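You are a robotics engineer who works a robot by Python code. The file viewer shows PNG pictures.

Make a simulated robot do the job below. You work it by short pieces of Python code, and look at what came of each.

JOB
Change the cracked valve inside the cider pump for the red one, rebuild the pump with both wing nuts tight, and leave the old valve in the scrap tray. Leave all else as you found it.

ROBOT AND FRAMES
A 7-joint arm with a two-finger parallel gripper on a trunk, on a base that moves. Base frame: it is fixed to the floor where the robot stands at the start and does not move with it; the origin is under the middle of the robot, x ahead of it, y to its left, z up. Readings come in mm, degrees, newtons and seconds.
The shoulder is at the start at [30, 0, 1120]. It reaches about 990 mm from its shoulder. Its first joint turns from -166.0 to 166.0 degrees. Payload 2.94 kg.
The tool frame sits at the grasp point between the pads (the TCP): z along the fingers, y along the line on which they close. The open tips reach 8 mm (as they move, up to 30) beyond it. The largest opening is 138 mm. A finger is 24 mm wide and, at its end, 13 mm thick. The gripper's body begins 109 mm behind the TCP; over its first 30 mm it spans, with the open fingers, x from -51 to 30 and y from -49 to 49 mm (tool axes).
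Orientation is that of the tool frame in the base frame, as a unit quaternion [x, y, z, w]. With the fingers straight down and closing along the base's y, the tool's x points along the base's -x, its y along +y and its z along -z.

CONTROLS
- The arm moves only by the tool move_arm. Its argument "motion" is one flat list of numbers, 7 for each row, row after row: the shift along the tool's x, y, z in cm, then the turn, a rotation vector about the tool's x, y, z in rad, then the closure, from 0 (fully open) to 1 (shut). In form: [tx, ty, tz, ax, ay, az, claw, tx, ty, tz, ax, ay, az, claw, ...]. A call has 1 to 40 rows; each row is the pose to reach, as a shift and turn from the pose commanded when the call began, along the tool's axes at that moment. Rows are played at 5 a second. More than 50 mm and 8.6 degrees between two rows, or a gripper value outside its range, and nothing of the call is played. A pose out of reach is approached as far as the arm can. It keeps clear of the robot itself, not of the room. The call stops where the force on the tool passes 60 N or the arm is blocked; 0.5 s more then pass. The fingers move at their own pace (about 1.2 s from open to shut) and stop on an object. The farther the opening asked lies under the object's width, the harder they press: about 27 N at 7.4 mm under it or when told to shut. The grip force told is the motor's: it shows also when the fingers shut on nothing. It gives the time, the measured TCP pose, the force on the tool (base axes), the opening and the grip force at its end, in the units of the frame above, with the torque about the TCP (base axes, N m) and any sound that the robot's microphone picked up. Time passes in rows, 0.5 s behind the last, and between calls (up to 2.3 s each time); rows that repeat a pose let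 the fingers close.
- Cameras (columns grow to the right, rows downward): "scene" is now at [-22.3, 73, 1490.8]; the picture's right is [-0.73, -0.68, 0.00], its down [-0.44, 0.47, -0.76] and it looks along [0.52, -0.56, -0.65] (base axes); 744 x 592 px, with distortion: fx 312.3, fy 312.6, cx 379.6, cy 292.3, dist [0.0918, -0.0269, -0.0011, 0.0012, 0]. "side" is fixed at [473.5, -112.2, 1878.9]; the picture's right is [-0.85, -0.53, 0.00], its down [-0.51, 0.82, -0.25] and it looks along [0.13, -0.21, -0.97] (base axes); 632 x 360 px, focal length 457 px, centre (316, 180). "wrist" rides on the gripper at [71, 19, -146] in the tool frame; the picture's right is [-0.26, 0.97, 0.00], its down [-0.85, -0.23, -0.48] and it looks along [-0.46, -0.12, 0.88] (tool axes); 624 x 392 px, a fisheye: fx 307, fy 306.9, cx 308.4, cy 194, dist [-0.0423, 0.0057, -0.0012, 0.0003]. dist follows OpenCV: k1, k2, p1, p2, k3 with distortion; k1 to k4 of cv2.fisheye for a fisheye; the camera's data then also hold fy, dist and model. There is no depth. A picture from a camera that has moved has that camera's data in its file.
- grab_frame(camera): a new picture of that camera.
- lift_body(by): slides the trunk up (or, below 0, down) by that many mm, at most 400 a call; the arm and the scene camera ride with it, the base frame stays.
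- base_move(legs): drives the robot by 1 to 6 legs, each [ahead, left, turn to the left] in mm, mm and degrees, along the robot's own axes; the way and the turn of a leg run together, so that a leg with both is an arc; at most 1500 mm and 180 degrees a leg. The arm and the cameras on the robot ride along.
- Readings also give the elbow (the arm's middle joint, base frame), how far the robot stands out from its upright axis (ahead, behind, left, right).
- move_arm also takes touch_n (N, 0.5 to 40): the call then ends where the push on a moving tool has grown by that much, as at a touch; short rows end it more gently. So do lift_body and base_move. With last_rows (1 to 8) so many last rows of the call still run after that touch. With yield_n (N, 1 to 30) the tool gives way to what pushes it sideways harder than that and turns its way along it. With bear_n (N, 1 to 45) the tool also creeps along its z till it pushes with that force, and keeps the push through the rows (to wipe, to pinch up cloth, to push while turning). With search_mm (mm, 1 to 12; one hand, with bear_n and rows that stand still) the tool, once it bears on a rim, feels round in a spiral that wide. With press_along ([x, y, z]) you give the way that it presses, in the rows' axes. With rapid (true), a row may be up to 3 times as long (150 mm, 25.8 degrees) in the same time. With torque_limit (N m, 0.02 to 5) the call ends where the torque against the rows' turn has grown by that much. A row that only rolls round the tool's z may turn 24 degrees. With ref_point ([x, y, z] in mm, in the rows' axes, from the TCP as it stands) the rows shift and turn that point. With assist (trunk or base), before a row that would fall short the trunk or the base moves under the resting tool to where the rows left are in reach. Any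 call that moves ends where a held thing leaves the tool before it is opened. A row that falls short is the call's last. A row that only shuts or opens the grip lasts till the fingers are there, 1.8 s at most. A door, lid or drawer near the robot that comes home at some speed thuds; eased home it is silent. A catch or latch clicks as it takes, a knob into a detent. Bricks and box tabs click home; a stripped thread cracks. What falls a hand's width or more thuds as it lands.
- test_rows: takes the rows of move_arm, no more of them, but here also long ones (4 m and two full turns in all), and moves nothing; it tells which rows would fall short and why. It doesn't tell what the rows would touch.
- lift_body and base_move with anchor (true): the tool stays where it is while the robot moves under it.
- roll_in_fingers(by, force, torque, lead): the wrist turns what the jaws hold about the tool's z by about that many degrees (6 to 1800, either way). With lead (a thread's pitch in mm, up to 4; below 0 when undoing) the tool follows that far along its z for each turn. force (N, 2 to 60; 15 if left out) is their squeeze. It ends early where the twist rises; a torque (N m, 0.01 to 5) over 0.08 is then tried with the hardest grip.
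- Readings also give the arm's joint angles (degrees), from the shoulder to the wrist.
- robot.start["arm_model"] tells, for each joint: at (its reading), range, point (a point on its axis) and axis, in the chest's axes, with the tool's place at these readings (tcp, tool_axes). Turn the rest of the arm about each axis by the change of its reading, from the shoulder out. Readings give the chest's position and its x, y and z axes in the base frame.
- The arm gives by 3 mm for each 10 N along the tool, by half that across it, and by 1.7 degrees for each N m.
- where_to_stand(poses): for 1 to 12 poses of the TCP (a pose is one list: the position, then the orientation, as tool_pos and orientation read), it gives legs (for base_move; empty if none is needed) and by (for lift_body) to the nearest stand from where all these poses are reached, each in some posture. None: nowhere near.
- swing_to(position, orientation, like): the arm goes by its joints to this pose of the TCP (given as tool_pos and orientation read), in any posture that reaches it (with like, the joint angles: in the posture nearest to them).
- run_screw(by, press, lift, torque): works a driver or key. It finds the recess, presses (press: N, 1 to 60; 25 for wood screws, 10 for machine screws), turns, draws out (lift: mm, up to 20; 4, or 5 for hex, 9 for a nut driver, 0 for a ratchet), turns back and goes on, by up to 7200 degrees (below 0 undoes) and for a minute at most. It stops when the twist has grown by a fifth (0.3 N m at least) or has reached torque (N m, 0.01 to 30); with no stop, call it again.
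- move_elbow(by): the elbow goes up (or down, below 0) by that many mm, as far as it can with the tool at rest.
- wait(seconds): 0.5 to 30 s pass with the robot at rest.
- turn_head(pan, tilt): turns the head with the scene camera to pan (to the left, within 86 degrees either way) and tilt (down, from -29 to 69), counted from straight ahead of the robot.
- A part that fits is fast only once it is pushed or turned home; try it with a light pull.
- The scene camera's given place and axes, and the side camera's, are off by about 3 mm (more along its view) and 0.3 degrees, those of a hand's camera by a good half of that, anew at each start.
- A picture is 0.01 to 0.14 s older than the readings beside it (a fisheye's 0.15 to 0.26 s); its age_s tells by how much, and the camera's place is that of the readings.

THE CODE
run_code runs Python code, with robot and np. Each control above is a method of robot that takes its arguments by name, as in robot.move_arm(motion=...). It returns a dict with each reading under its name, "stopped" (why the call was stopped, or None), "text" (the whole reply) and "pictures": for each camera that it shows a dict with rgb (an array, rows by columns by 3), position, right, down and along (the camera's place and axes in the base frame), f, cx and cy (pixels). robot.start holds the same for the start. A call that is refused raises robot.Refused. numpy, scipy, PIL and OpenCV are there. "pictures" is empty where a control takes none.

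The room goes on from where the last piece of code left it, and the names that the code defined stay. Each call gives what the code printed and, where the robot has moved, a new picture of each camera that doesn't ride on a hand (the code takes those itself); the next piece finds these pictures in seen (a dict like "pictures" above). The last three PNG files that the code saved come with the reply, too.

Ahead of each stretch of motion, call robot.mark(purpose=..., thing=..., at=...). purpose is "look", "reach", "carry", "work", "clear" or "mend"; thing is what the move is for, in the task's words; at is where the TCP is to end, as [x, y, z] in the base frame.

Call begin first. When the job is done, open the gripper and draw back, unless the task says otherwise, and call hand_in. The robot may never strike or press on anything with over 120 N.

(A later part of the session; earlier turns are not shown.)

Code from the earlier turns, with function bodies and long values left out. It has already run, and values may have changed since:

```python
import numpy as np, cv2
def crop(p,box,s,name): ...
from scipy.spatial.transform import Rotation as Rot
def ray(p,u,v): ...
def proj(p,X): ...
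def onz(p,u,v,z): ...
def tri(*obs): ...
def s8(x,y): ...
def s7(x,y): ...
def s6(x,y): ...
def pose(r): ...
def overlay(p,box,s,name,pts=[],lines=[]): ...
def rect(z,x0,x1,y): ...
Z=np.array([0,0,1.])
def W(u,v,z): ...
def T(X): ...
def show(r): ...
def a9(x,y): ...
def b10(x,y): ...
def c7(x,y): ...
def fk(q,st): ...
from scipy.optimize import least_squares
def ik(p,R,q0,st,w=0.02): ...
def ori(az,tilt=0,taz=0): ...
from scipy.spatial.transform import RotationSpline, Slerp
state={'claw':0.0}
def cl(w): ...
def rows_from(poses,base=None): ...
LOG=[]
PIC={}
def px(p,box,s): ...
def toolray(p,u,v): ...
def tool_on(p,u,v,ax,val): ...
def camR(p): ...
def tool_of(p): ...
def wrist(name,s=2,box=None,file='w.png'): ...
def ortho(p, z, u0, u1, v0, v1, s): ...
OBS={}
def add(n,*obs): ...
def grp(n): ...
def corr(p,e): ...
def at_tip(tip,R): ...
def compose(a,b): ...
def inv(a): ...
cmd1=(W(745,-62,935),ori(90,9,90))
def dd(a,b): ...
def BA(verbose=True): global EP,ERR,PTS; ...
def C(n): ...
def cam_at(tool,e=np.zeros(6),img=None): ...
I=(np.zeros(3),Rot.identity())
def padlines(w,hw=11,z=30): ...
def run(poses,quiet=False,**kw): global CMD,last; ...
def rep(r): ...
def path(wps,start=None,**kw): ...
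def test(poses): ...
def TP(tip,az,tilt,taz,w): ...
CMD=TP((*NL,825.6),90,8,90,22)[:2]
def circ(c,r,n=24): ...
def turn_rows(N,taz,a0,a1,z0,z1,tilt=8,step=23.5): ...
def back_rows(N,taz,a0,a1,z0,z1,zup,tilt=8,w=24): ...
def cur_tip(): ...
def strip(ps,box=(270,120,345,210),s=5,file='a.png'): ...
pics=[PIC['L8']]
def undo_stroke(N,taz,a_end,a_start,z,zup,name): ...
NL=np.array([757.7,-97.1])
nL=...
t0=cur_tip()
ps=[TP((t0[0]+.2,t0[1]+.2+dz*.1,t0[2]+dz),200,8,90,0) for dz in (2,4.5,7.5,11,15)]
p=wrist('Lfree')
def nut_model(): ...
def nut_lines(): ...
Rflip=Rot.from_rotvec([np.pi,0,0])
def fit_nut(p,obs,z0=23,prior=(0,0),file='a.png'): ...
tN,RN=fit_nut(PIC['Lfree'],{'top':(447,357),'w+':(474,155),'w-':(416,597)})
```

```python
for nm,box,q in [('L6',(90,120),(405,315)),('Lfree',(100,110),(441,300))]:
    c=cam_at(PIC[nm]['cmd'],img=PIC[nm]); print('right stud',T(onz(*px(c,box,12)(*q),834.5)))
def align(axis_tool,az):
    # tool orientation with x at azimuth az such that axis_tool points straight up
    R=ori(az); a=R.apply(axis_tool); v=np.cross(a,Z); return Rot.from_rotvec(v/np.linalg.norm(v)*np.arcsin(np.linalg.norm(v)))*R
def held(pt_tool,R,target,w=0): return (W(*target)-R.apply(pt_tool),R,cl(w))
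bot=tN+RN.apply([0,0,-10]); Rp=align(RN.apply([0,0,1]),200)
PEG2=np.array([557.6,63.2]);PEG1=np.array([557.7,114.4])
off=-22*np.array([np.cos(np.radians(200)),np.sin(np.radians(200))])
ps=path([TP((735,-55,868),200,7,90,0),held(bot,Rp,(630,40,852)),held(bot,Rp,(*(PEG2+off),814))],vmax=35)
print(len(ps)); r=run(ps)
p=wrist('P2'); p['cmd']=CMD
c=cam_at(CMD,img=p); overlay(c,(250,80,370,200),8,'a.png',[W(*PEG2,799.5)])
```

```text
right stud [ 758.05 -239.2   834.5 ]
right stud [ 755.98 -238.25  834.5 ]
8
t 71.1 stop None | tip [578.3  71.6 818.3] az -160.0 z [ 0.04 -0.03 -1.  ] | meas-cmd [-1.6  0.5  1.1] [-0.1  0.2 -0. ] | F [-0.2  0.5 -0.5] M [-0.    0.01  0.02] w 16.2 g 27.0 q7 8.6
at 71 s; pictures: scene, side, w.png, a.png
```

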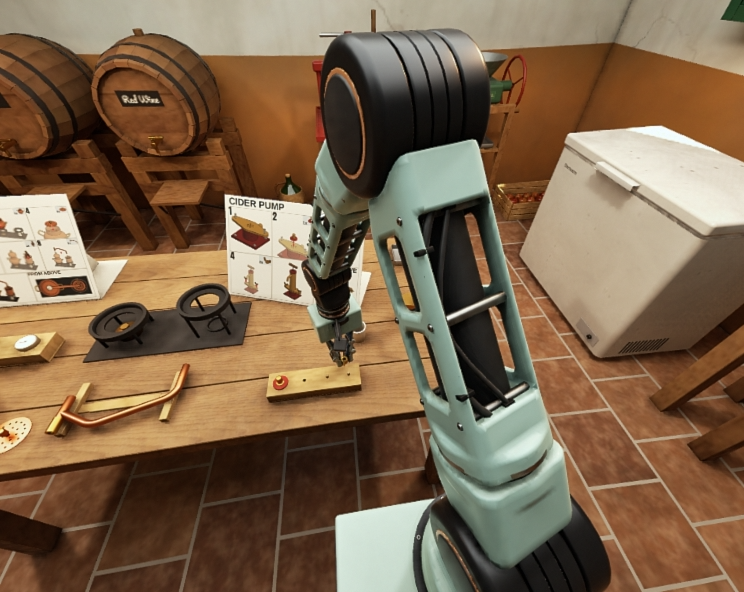

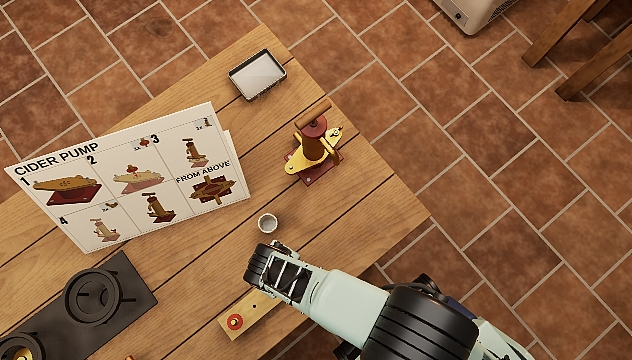

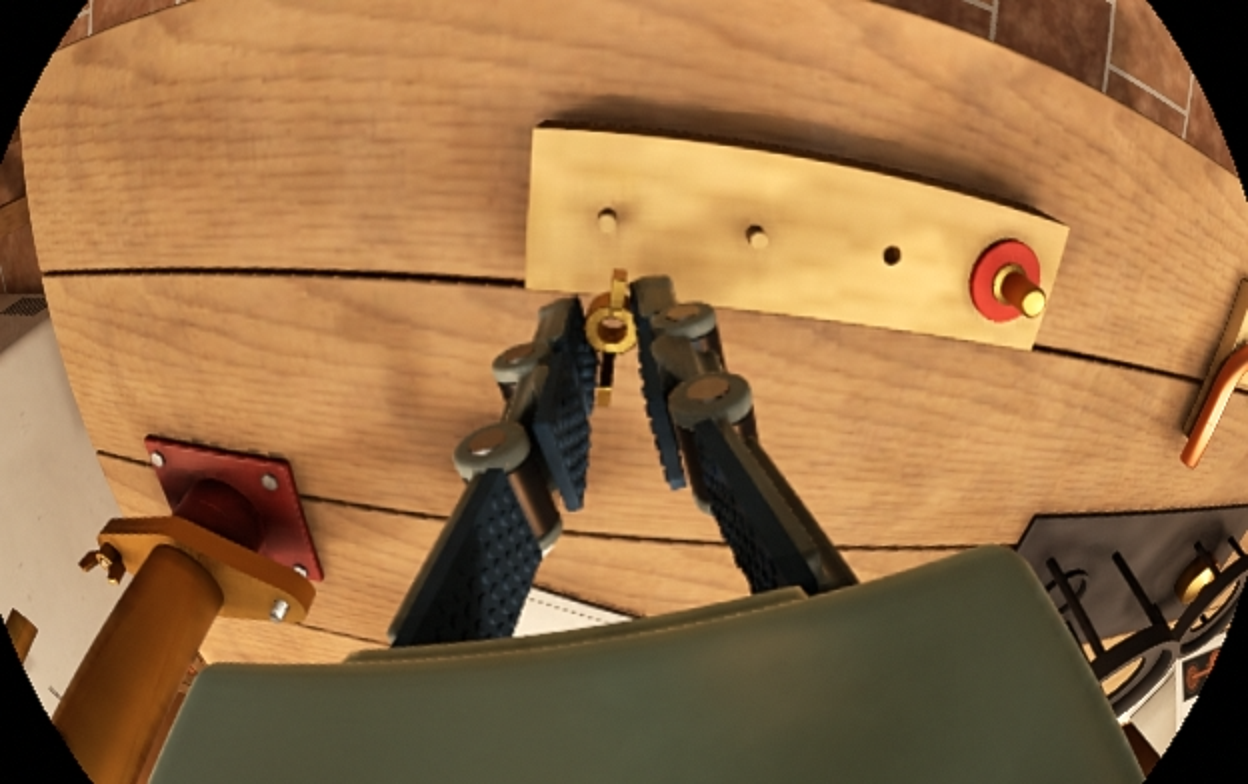

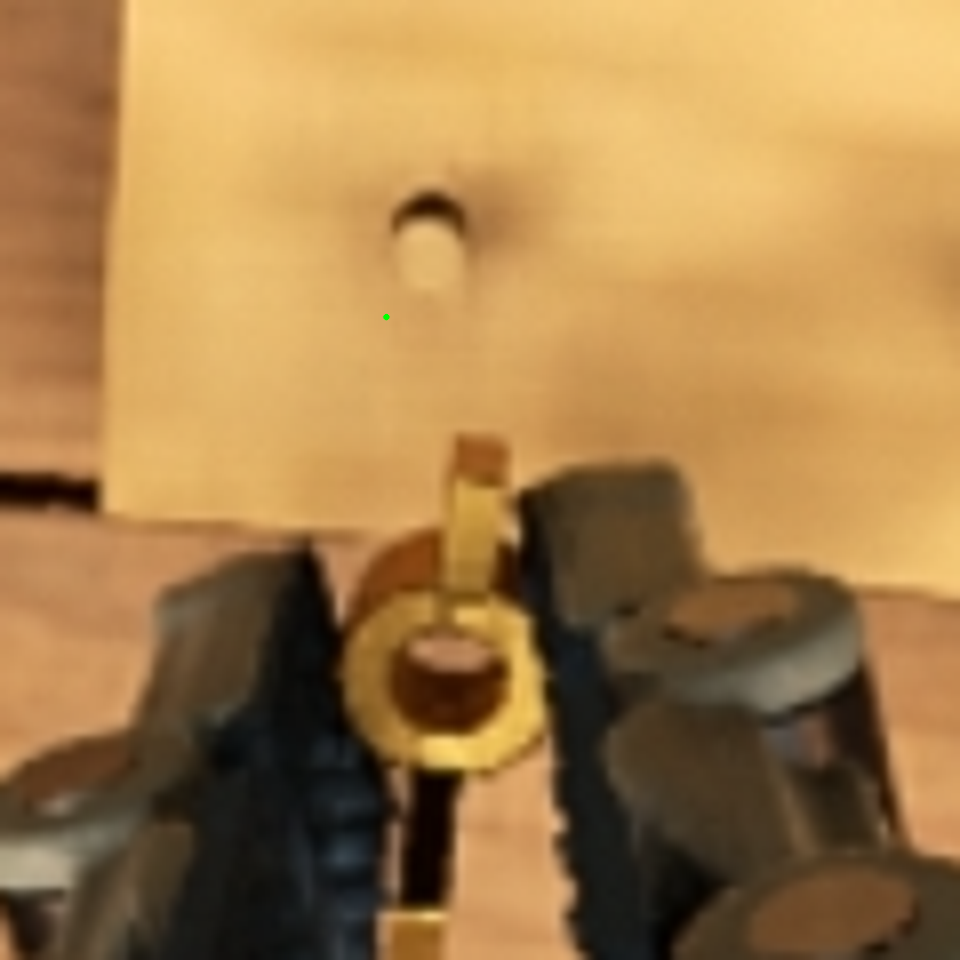

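```python
p=wrist('P2b',file=None); p['cmd']=CMD
print(dd(p['tool'],CMD),dd(PIC['P2']['tool'],CMD))
c=cam_at(CMD,img=p); overlay(c,(250,80,370,200),8,'a.png',[W(*PEG2,799.5)])
crop(p,(250,120,370,240),8,'b.png')
crop(p,(360,90,550,190),7,'c.png')
```

```text
(array([-1.02, -0.65,  2.33]), array([-0.17,  0.15, -0.08])) (array([-1.02, -0.65,  2.33]), array([-0.17,  0.15, -0.08]))
at 71 s; pictures: a.png, b.png, c.png
```

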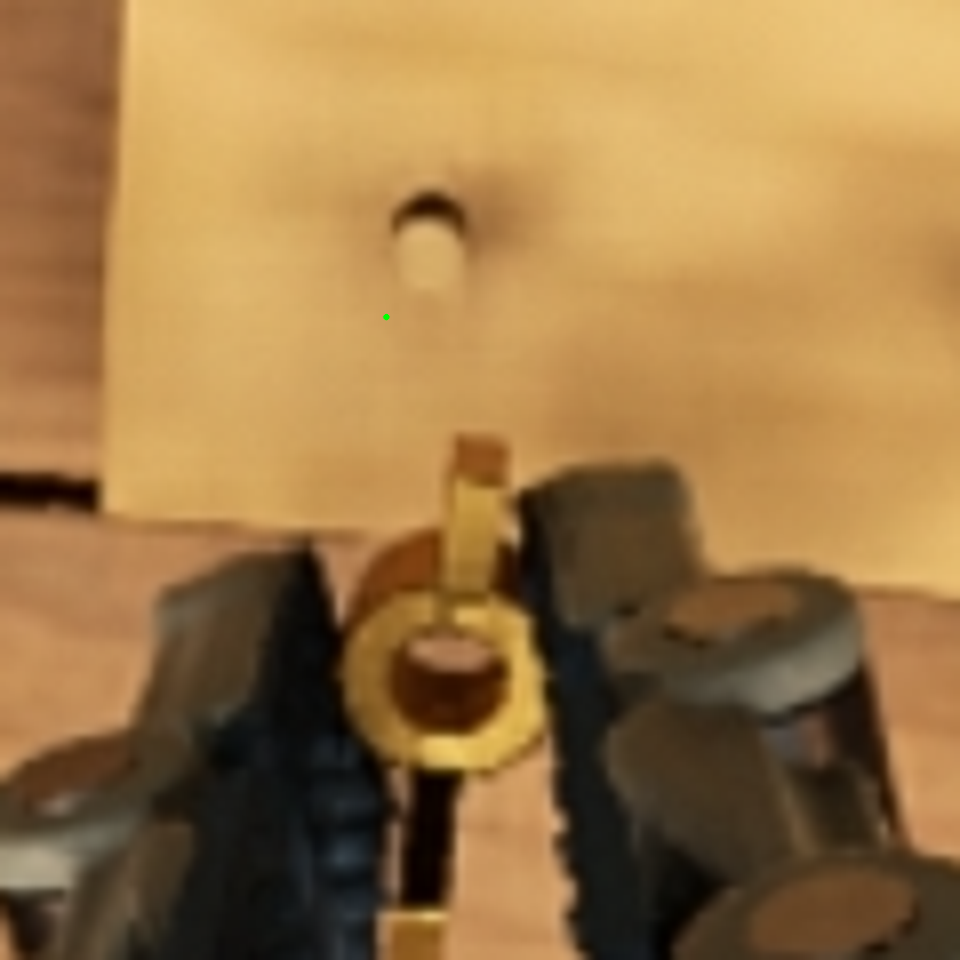

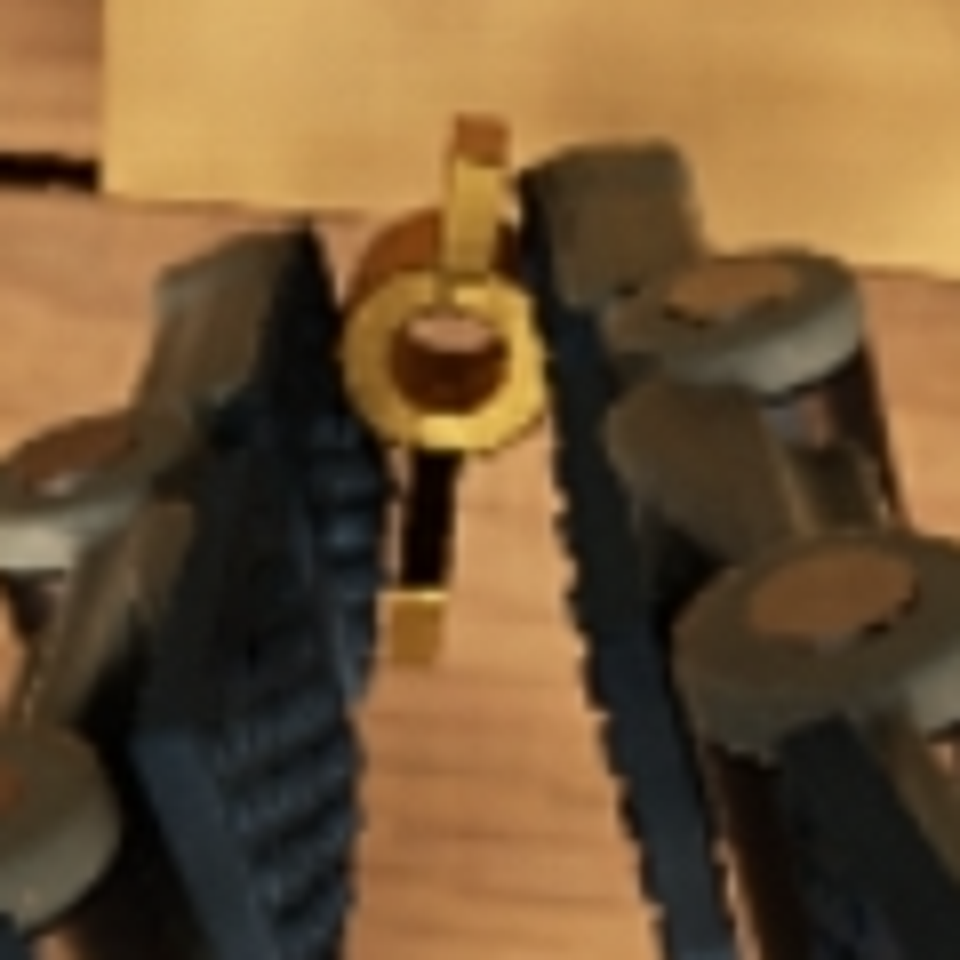

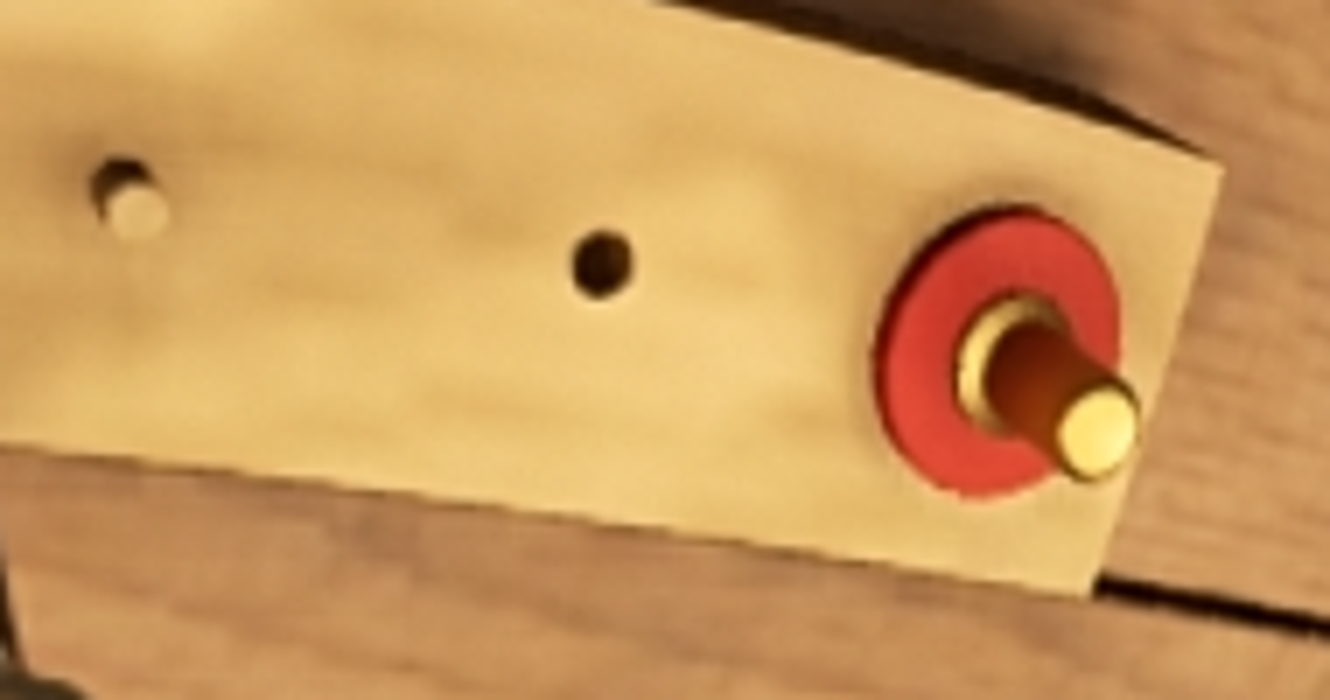

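```python
P2=PIC['P2b']
crop(P2,(60,205,170,325),8,'a.png'); crop(P2,(255,50,330,155),8,'b.png'); crop(PIC['L6'],(165,55,325,125),7,'c.png')
```

```text
at 71 s; pictures: a.png, b.png, c.png
```

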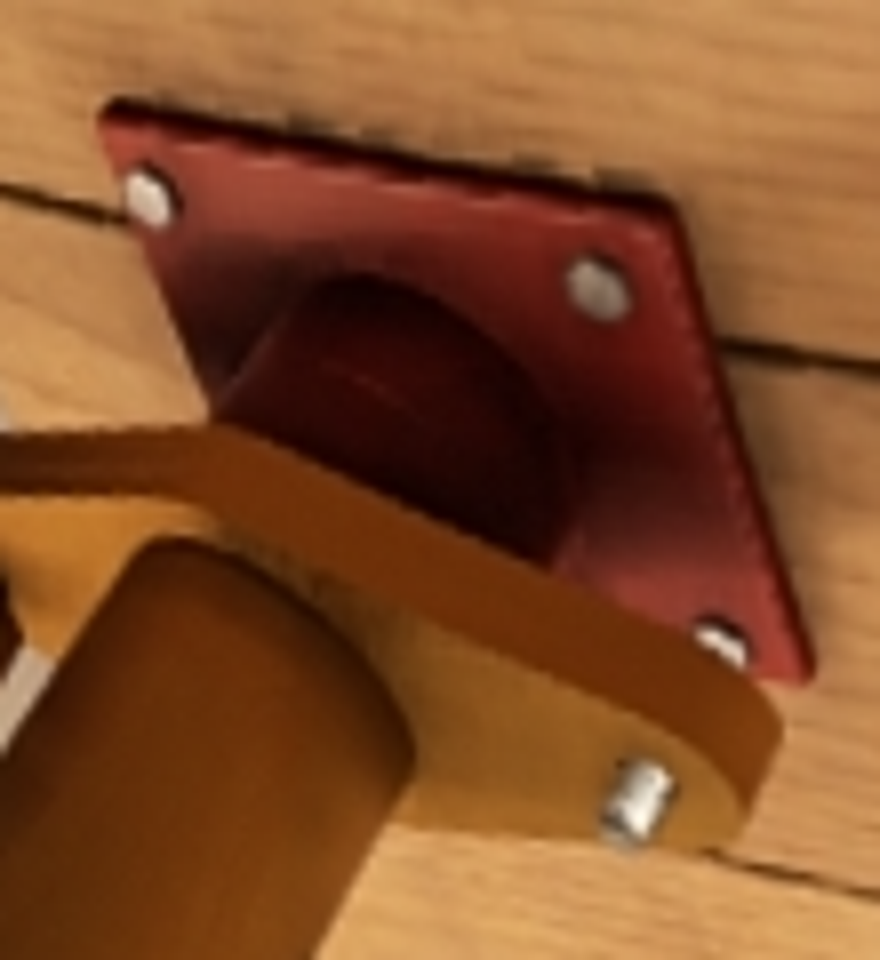

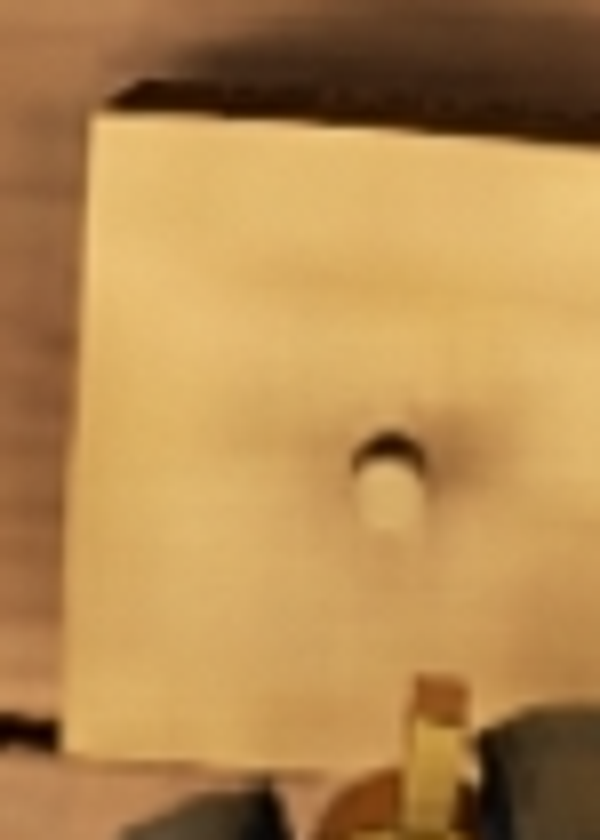

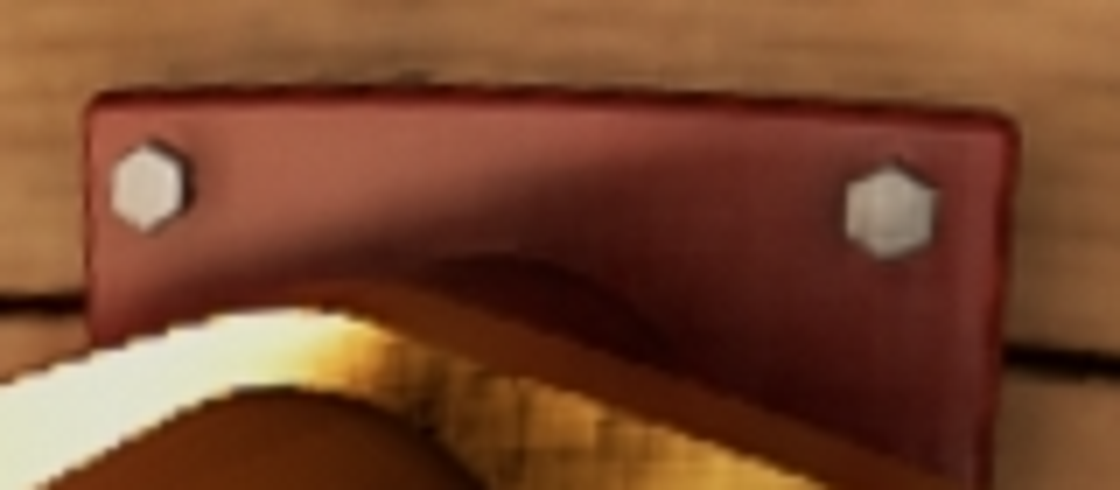

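```python
PIC['L1']['cmd']=cmd1
def usecmd(n):
    p=PIC[n]; c=cam_at(p['cmd'])
    for k_ in('position','right','down','along'): p[k_]=c[k_]
for n in ['L1','L2','L4','L6','L7','Lfree','P2b']: usecmd(n)
ka=px(P2,(60,205),8);kb=px(P2,(255,50),8);kc=px(P2,(360,90),7);k6=px(PIC['L6'],(165,55),7)
add('bolt1',ka(598,290),k6(889,212));add('bolt3',ka(149,198),k6(146,187),a9(572,927))
add('nutL',ka(625,826),px(PIC['L6'],(250,120),8)(447,355),px(PIC['L4'],(250,120),8)(472,390),px(PIC['L7'],(250,120),6)(338,251))
add('nutR',px(PIC['L6'],(90,120),12)(405,315),px(PIC['Lfree'],(100,110),12)(441,300))
add('c2',kb(91,115));add('c1',kb(62,753));add('peg2',kb(390,496));add('peg1',kc(137,212));add('hole',kc(602,264));add('knob',kc(1098,432));add('c3',kc(1225,167));add('c4',kc(1090,598));add('disc',kc(1003,358))
add('bolt2',px(PIC['L4'],(250,120),8)(864,152))
add('cup',(PIC['L6'],497.3,84.5),(PIC['Lfree'],486.8,82))
for n in ['pc1','pc3','card']: OBS.pop(n)
BA()
```

```text
{'side': array([ 0.25, -0.61, -8.4 ,  0.03,  0.25,  0.1 ]), 'scene': array([ 0.65,  4.85, -0.81, -0.  ,  0.45, -0.13]), 'wrist': array([ 0.02,  0.13, -1.18, -0.25, -0.09, -0.03])} rms px 0.22377091747225966
{'L1': array([-2.15,  0.21, -0.17,  0.  , -0.05, -0.61]), 'L2': array([ 1.11, -0.68, -0.88,  0.03,  0.04,  0.02]), 'L4': array([ 0.17, -0.75, -0.  ,  0.02,  0.02,  0.02]), 'L6': array([ 0.34, -0.19,  0.55, -0.01,  0.01,  0.69]), 'L7': array([ 0.6 ,  1.34,  0.07, -0.06,  0.04,  0.  ]), 'Lfree': array([-0.12, -0.39,  1.19,  0.01,  0.  , -0.03]), 'P2b': array([-1.99,  2.13, -0.73, -0.1 , -0.15, -0.02]), 'sc0': array([ 0.04, -0.01, -0.  ,  0.  ,  0.02,  0.  ]), 'sc1': array([ 0.01,  0.2 , -0.02, -0.  ,  0.02, -0.02]), 'sd': array([ 0.02, -0.04, -0.11,  0.  ,  0.03,  0.02])}
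c1 [585.9  35.2 787. ] {'sc0': 0.5, 'sd': 0.2, 'sc1': 0.3, 'L1': 0.2, 'L2': 0.1, 'P2b': 0.1}
c2 [526.3  35.5 787.2] {'sc0': 0.2, 'sd': 0.4, 'sc1': 0.1, 'L1': 0.1, 'L2': 0.1, 'P2b': 0.1}
c3 [527.1 255.6 787.3] {'sc0': 0.1, 'sd': 0.1, 'sc1': 0.1, 'P2b': 0.0}
c4 [586.5 256.  787. ] {'sc0': 0.2, 'sd': 0.3, 'sc1': 0.3, 'P2b': 0.2}
hole [556.7 170.7 787. ] {'sc0': 0.1, 'sd': 0.2, 'sc1': 0.1, 'P2b': 0.1}
peg1 [556.1 115.3 797.1] {'sc0': 0.1, 'sd': 0.3, 'sc1': 0.4, 'L1': 0.2, 'P2b': 0.1}
peg2 [556.1  63.6 796.7] {'sc0': 0.2, 'sd': 0.5, 'sc1': 0.5, 'L1': 0.5, 'L2': 0.3, 'P2b': 0.1}
knob [556.6 225.6 812.7] {'sc0': 0.2, 'sd': 0.1, 'sc1': 0.2, 'P2b': 0.1}
disc [557.1 226.1 790. ] {'sc0': 0.2, 'sd': 0.1, 'sc1': 0.2, 'P2b': 0.0}
cup [688.7  28.3 805.9] {'sd': 0.1, 'sc1': 0.3, 'L1': 0.7, 'L2': 1.4, 'L6': 0.3, 'Lfree': 0.2}
bolt1 [ 719.  -120.1  768.6] {'sc1': 0.1, 'sd': 0.1, 'L1': 0.0, 'L2': 0.3, 'P2b': 0.2, 'L6': 0.3}
bolt2 [ 795.6 -120.   768.4] {'sd': 0.3, 'L1': 0.4, 'L2': 0.1, 'L4': 0.2}
pc2 [ 706.8 -225.7  767.1] {'sc1': 0.3, 'sd': 0.2}
nutL [757.4 -97.1 833.6] {'sc1': 0.4, 'sd': 0.1, 'L2': 0.3, 'P2b': 0.7, 'L6': 0.3, 'L4': 0.2, 'L7': 0.1}
nutR [ 756.6 -238.   835.4] {'sc1': 0.7, 'sd': 0.2, 'L6': 0.1, 'Lfree': 0.2}
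cap [ 754.6 -166.1  999.7] {'sc1': 0.0, 'sd': 0.0}
hL [ 757.2 -126.8 1051.9] {'sc1': 0.2, 'sd': 0.1}
hR [ 756.1 -208.1 1051.1] {'sc1': 0.3, 'sd': 0.2}
tcorner [ 455.8 -303.7  758.8] {'sd': 0.6, 'sc1': 0.9, 'L1': 0.3, 'L2': 0.3}
bolt3 [ 718.6 -215.1  769.2] {'P2b': 0.1, 'L6': 0.0, 'sc1': 0.0}
at 71 s; pictures: none, as the robot has not moved
```

```python
last=robot.wait(seconds=0.5); rep(last)
p=wrist('P2c',file=None); p['cmd']=CMD
c=cam_at(CMD,img=p); overlay(c,(250,80,370,200),8,'a.png',[W(*PTS['peg2'])])
```

```text
t 71.6 stop None | tip [578.6  71.3 818.7] az -160.1 z [ 0.03 -0.02 -1.  ] | meas-cmd [-1.3  0.2  1.5] [ 0.   0.4 -0.1] | F [ 1.2 -0.7  0.1] M [ 0.03 -0.02 -0.01] w 16.2 g 27.7 q7 8.4
    mean force [0.01, -0.2, -0.29]
at 72 s; pictures: scene, side, a.png
```

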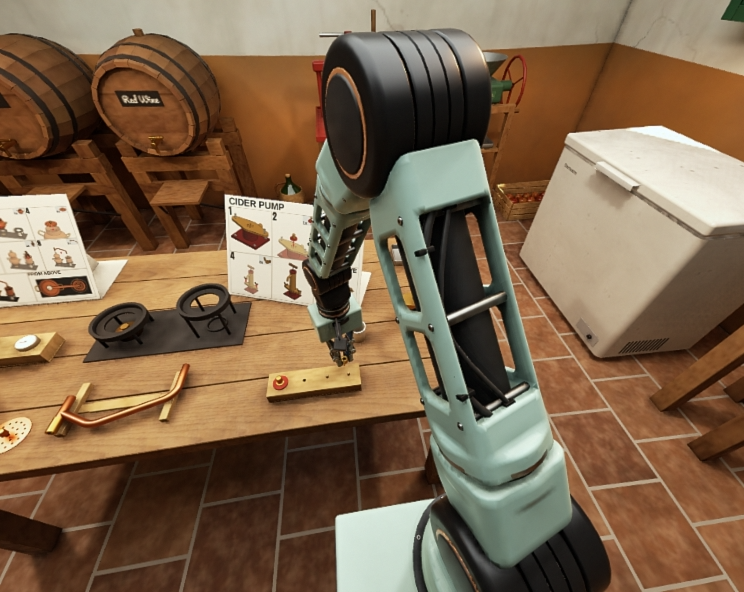

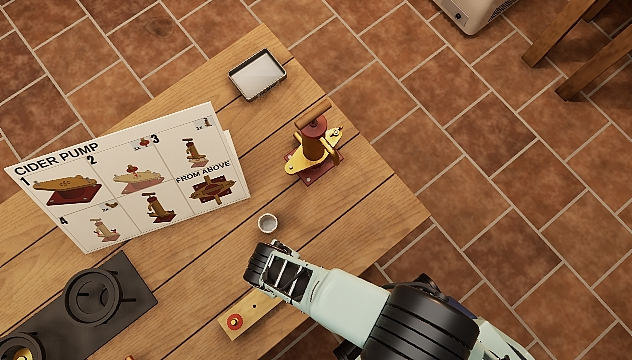

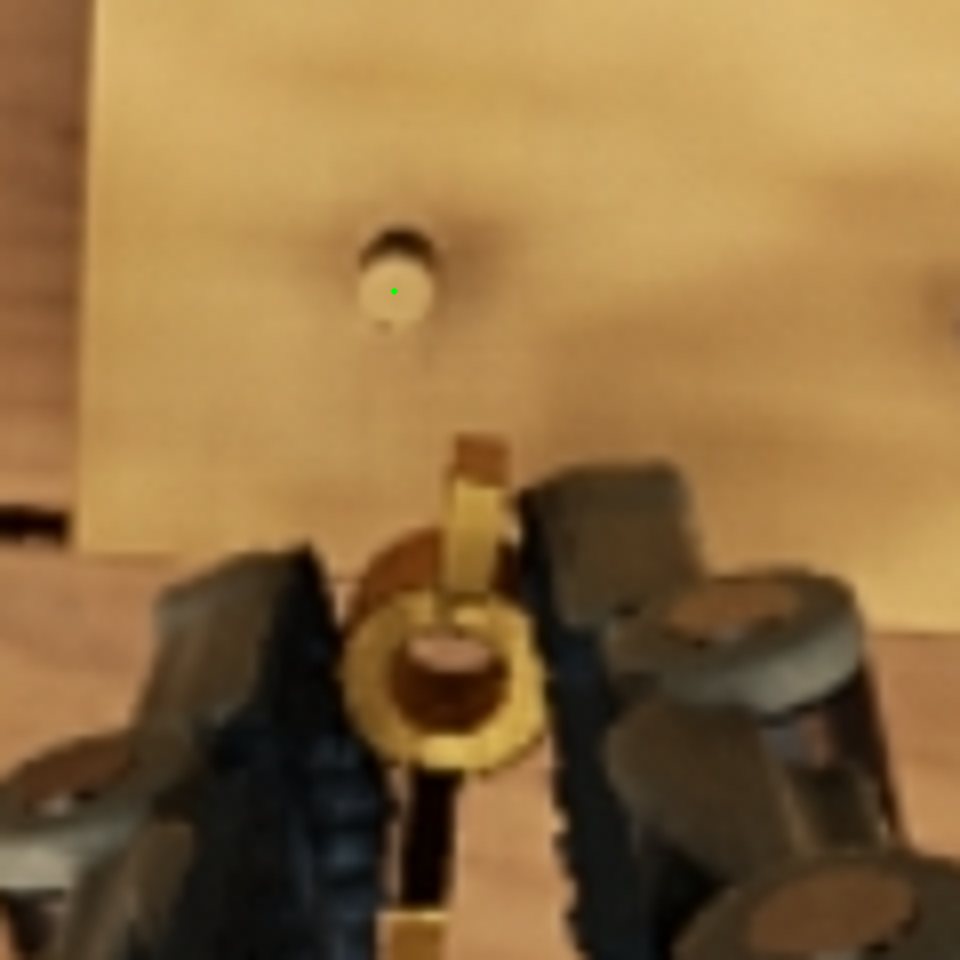

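```python
PEG2=PTS['peg2'][:2].copy();PEG1=PTS['peg1'][:2].copy()
ps=path([held(bot,Rp,(*(PEG2+off*.2),808)),held(bot,Rp,(*PEG2,802))],vmax=6,ease=False)+[held(bot,Rp,(*PEG2,z)) for z in (799.5,797.5,795.5,793,790.5,788.5,787,785.5,784)]
r=run(ps,touch_n=3)
print(T(pose(r)[0]+pose(r)[1].apply(bot)))
p=wrist('P2d',file=None); crop(p,(250,120,370,240),6,'a.png')
```

```text
t 74.1 stop stopped in row 9: the force on the tool changed by as much as was asked; the commanded pose now lies on the row's line, as far along as the tool got | tip [557.2  65.1 800.8] az -160.0 z [ 0.04 -0.03 -1.  ] | meas-cmd [0. 0. 0.] [0. 0. 0.] | F [0.1 0.1 0.8] M [-0.03 -0.    0.01] w 16.2 g 26.2 q7 9.6
    stopped in row 9 the force on the tool changed by as much as was asked; the commanded pose now lies on the row's line, as far along as the tool got
[555.47  64.63 797.56]
at 74 s; pictures: scene, side, a.png
```

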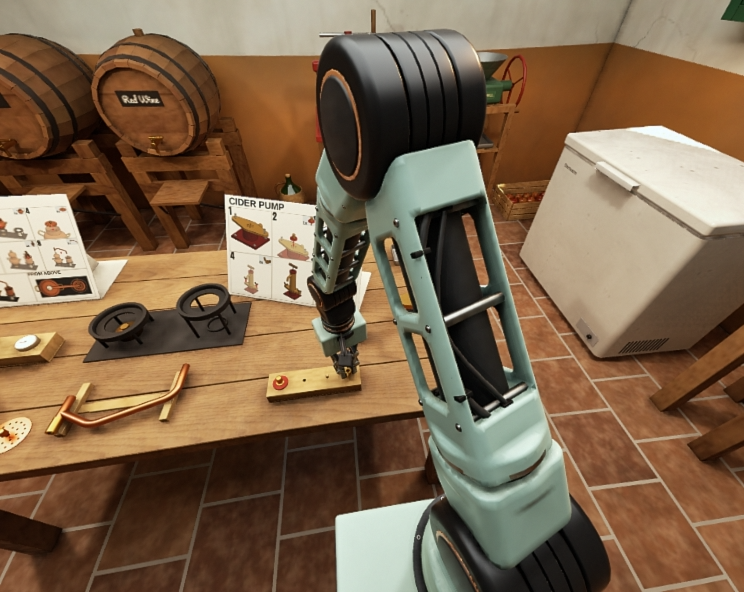

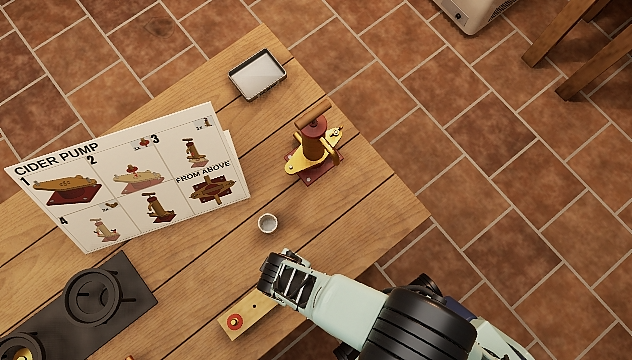

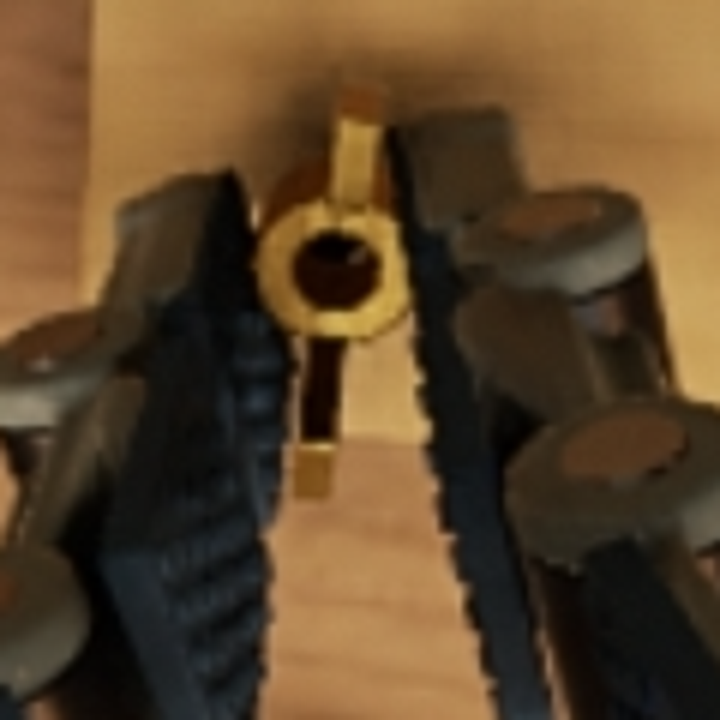

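```python
CMD=held(bot,Rp,(*PEG2,796.5))[:2]
last=robot.wait(seconds=0.5); rep(last)
p=wrist('P2e',file=None); p['cmd']=CMD
def bright(p,g=.5): 
    q=dict(p); q['rgb']=np.clip((p['rgb']/255.)**g*255,0,255).astype(np.uint8); return q
crop(bright(p),(286,135,326,185),20,'a.png')
c=cam_at(CMD,img=bright(p))
blk=[W(*PTS[n]) for n in('c2','c1','c4')]
overlay(c,(240,80,380,220),7,'b.png',[],[circ(PTS['peg2'],2.9),np.linspace(blk[0],blk[1],9),np.linspace(blk[1],blk[2],19)]+[CMD[0]+CMD[1].apply(tN+RN.apply(l)) for l in nut_lines()[1:4:2]])
```

```text
t 74.6 stop None | tip [557.2  65.2 800.8] az -160.0 z [ 0.04 -0.03 -1.  ] | meas-cmd [-0.5  1.2  1.1] [-0.1  0.3 -0. ] | F [1.2 0.7 1.1] M [-0.02 -0.01 -0.01] w 16.2 g 26.6 q7 9.6
    mean force [0.1, -0.04, 0.68]
at 75 s; pictures: scene, side, a.png, b.png
```

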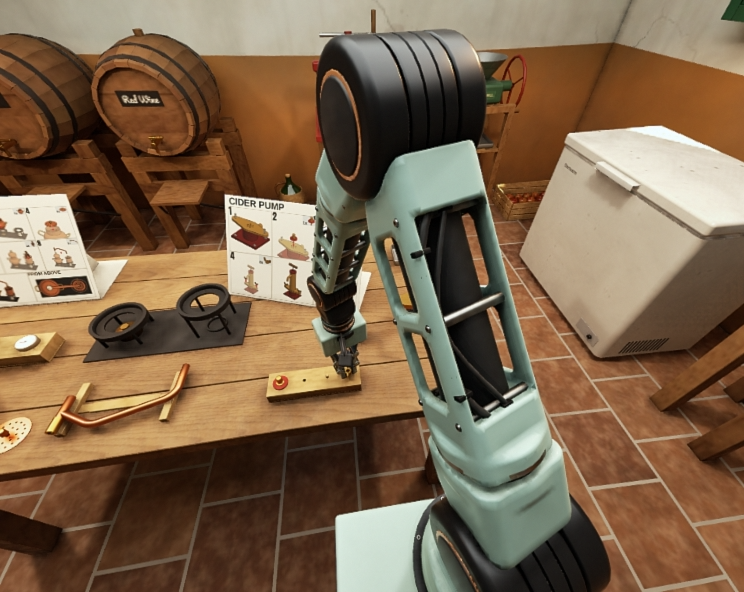

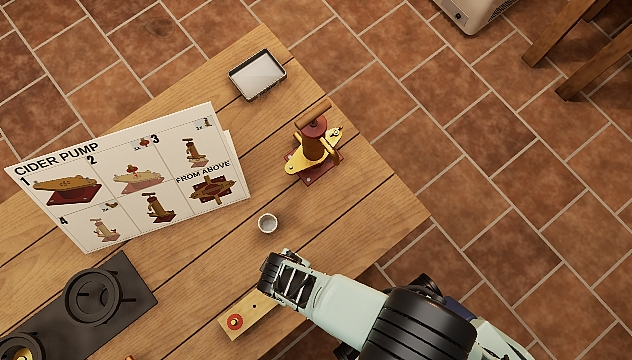

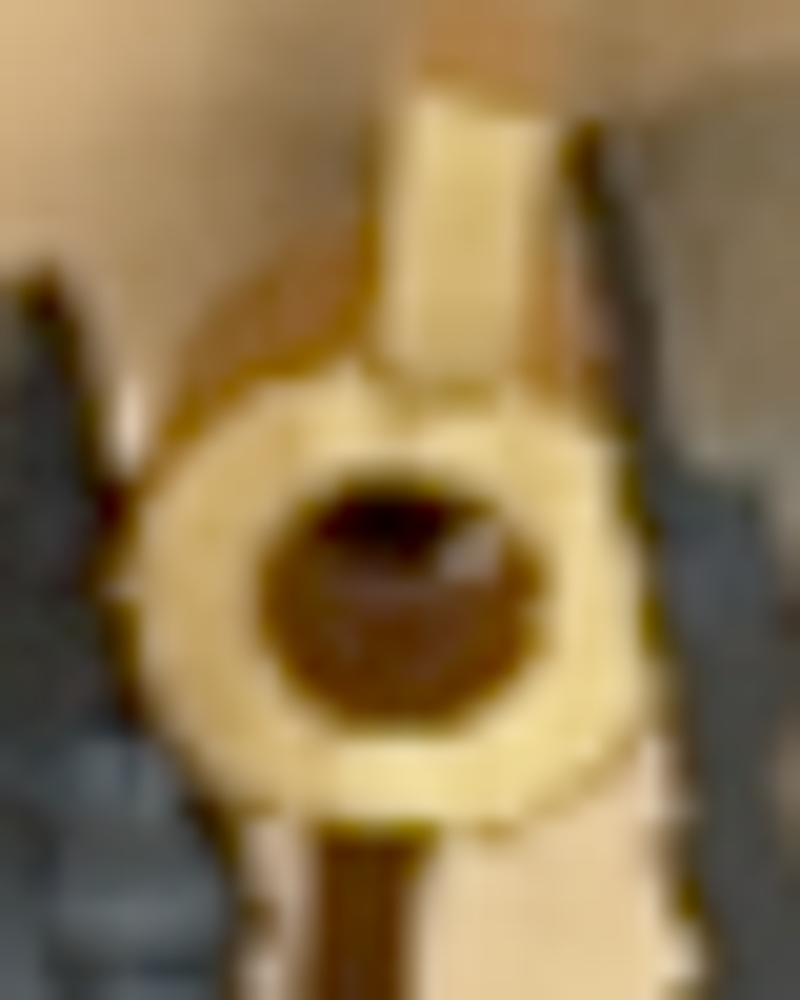

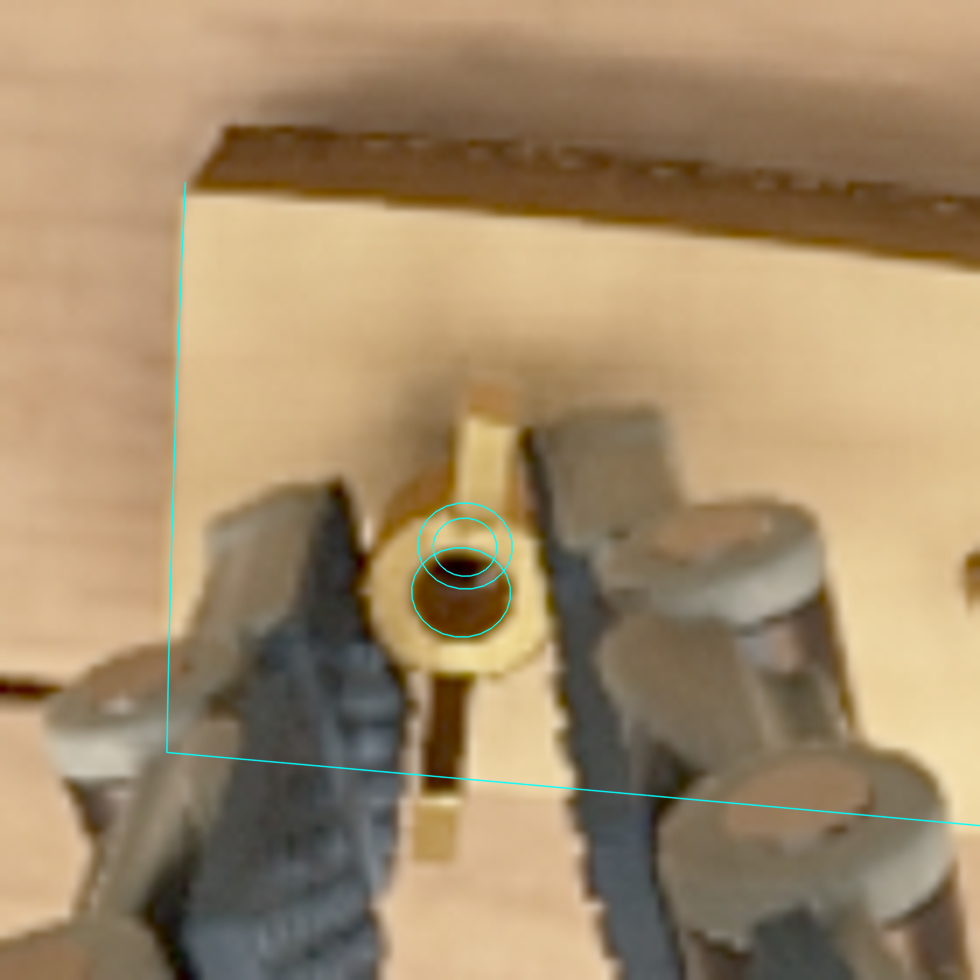

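```python
P2t=PEG2+[0.85,-0.6]
def run_down(mk,zs,pre=[],touch=3,zof=None):
    # mk(z) gives the row pose; after a touch stop the commanded pose is put back on that line
    global CMD
    r=run(pre+[mk(z) for z in zs],quiet=True,touch_n=touch)
    if r['stopped']:
        a=mk(0); z=pose(r)[0][2]-a[0][2]-DZ[0]; CMD=mk(z)[:2]; LOG[-1]['cmd']=CMD
    else: z=zs[-1]
    rep(r); print('   z reached',round(z,1)); return r,z
DZ=[0.8]
r,z=run_down(lambda z:held(bot,Rp,(*P2t,z)),(797.3,795.5,793.5,791,789,787.5,786,784.5),touch=4)
p=wrist('P2f',file=None); crop(p,(250,120,370,240),6,'a.png')
```

```text
t 76.9 stop stopped in row 8: the force on the tool changed by as much as was asked; the commanded pose now lies on the row's line, as far along as the tool got | tip [555.4  65.2 791.9] az -160.0 z [ 0.04 -0.03 -1.  ] | meas-cmd [-3.2  1.8  0.8] [-0.1  0.3 -0. ] | F [ 2.  -0.  -0.1] M [ 0.03 -0.03  0.03] w 16.2 g 27.2 q7 9.8
    stopped in row 8 the force on the tool changed by as much as was asked; the commanded pose now lies on the row's line, as far along as the tool got
   z reached 787.9
at 77 s; pictures: scene, side, a.png
```

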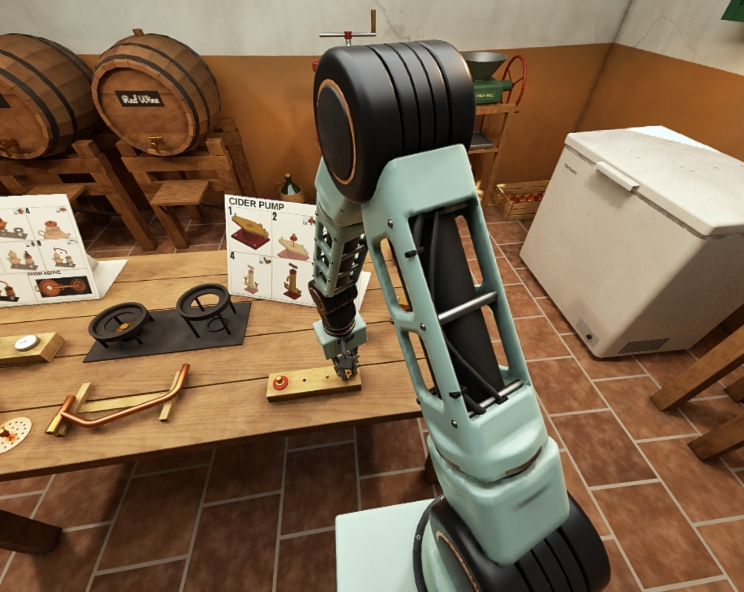

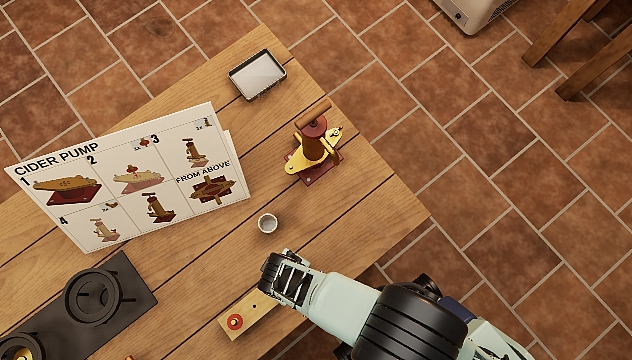

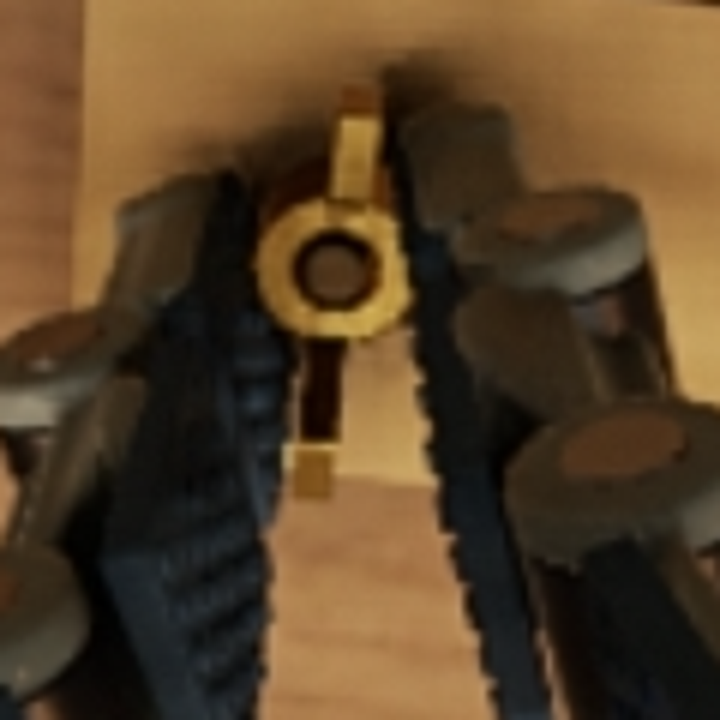

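```python
def boxpts(x0,x1,y0,y1,z0,z1,d=7):
    g=[np.linspace(a,b,max(2,int(abs(b-a)/d)+1)) for a,b in((x0,x1),(y0,y1),(z0,z1))]
    X=np.stack(np.meshgrid(*g,indexing='ij'),-1).reshape(-1,3)
    m=(X[:,0]==x0)|(X[:,0]==x1)|(X[:,1]==y0)|(X[:,1]==y1)|(X[:,2]==z0)|(X[:,2]==z1); return X[m]
def cylpts(r,z0,z1): return np.array([[r*np.cos(a),r*np.sin(a),z] for a in np.linspace(0,6.28,28) for z in np.arange(z0,z1+1,8)])
BODY=np.vstack([boxpts(-30,30,-44,44,-168,-109),boxpts(-51,-30,-18,18,-166,-118),cylpts(37,-200,-168),cylpts(44,-300,-200),boxpts(56,98,0,42,-184,-138),boxpts(30,60,2,24,-170,-150)])
def tipz(w): return 30-22*(max(w-20,0)/118)**2
def hand(w):
    t=tipz(w);F=[]
    for s in(1,-1):
        F+=[boxpts(-12,12,w/2,w/2+13,t-25,t,5)*[1,s,1],boxpts(-14,14,w/2,w/2+23,t-75,t-25)*[1,s,1]]
        for f in np.linspace(0,1,7):
            y=(w/2+15)*(1-f)+28*f; z=(t-72)*(1-f)-109*f; F.append(boxpts(-13,13,y-12,y+12,z-1,z)*[1,s,1])
    return np.vstack([BODY]+F)
def d_cyl(X,c,r,z0,z1):
    dr=np.hypot(X[:,0]-c[0],X[:,1]-c[1])-r;dz=np.maximum(z0-X[:,2],X[:,2]-z1)
    return np.where((dr>0)&(dz>0),np.hypot(dr,dz),np.maximum(dr,dz))
def d_seg(X,a,b,r):
    a=np.array(a,float);b=np.array(b,float);t=np.clip((X-a)@(b-a)/((b-a)@(b-a)),0,1);return np.linalg.norm(X-a-t[:,None]*(b-a),axis=1)-r
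def d_box(X,lo,hi):
    q=np.maximum(np.array(lo)-X,X-np.array(hi));return np.linalg.norm(np.maximum(q,0),axis=1)+np.minimum(q.max(1),0)
PC=np.array([757.1,-167.5]); BAR={'c':np.array([*PC,824.])}
def d_barrel(X,c=None):
    Y=X-(BAR['c'] if c is None else c)
    return np.min([d_cyl(Y,(0,0),25,0,165),d_cyl(Y,(0,0),28,162,177),d_seg(Y,(0,0,170),(0,0,228),8),d_seg(Y,(0,-33,228),(0,33,228),11),
      d_seg(Y,(0,0,142),(-64,0,142),8),d_seg(Y,(-64,0,142),(-84,0,112),8)],0)
def d_card(X):
    a=np.array([776,23,758.]);b=np.array([915,-26,1025.]);e=np.array([0.34,0.94,0]);n=b-a;Ln=np.linalg.norm(n);n/=Ln
    Y=X-a;s=np.clip(Y@n,0,Ln);t=np.clip(Y@e,0,420);d1=np.linalg.norm(Y-s[:,None]*n-t[:,None]*e,axis=1)
    b2=np.array([950,-37,758.]);n2=b2-b;L2_=np.linalg.norm(n2);n2/=L2_;Y=X-b;s=np.clip(Y@n2,0,L2_);t=np.clip(Y@e,0,420)
    return np.minimum(d1,np.linalg.norm(Y-s[:,None]*n2-t[:,None]*e,axis=1))
OB={'barrel':d_barrel,'cup':lambda X:d_cyl(X,(688.7,28.3),24,757,807),'card':d_card}
def clear(poses,extra=None,obs=None,sub=2):
    out={};prev=(*CMD,state['claw'])
    for i,(P,R,c) in enumerate(poses):
        for f in np.arange(1,sub+1)/sub:
            Pi=prev[0]*(1-f)+P*f;Ri=Slerp([0,1],Rot.concatenate([prev[1],R]))(f);w=max(138*(1-(prev[2]*(1-f)+c*f)),12)
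            H=hand(w) if extra is None else np.vstack([hand(w),extra]);X=T(Pi+Ri.apply(H))
            for n,fn in (obs or OB).items():
                d=fn(X);j=d.argmin()
                if n not in out or d[j]<out[n][0]: out[n]=(round(float(d[j]),1),i+1,H[j].round().tolist())
        prev=(P,R,c)
    print('clearance',out); return out
NR=np.array([756.8,-238.3])
t0=cur_tip()
op=[(CMD[0],CMD[1],cl(24))]
ps=op+path([(CMD[0]+Z*28,CMD[1],cl(24)),TP((585,-90,850),215,0,-90,24),TP((625,-235,868),240,5,-90,24),TP((700,-270,866),260,10,-90,24),TP((NR[0],NR[1]-4,856),270,12,-90,24)],start=op[0],vmax=35)
print(len(ps));clear(ps);test(ps)
st=[TP((*NR,828),270,8,-90,22)]+turn_rows(NR,-90,270,352,828,828)+back_rows(NR,-90,352,166,828,828,851)+turn_rows(NR,-90,166,352,828,828)
_C=CMD;CMD=st[0][:2];clear(st);CMD=_C
```

```text
18
clearance {'barrel': (20.0, 18, [-51.0, -4.0, -150.0]), 'cup': (82.9, 1, [-14.0, -35.0, 5.0]), 'card': (201.5, 1, [-12.0, -25.0, 30.0])}
every row is in reach
clearance {'barrel': (10.0, 10, [-51.0, -18.0, -166.0]), 'cup': (223.1, 6, [-14.0, -35.0, 5.0]), 'card': (220.2, 6, [14.0, -35.0, 5.0])}
at 77 s; pictures: scene, side
```

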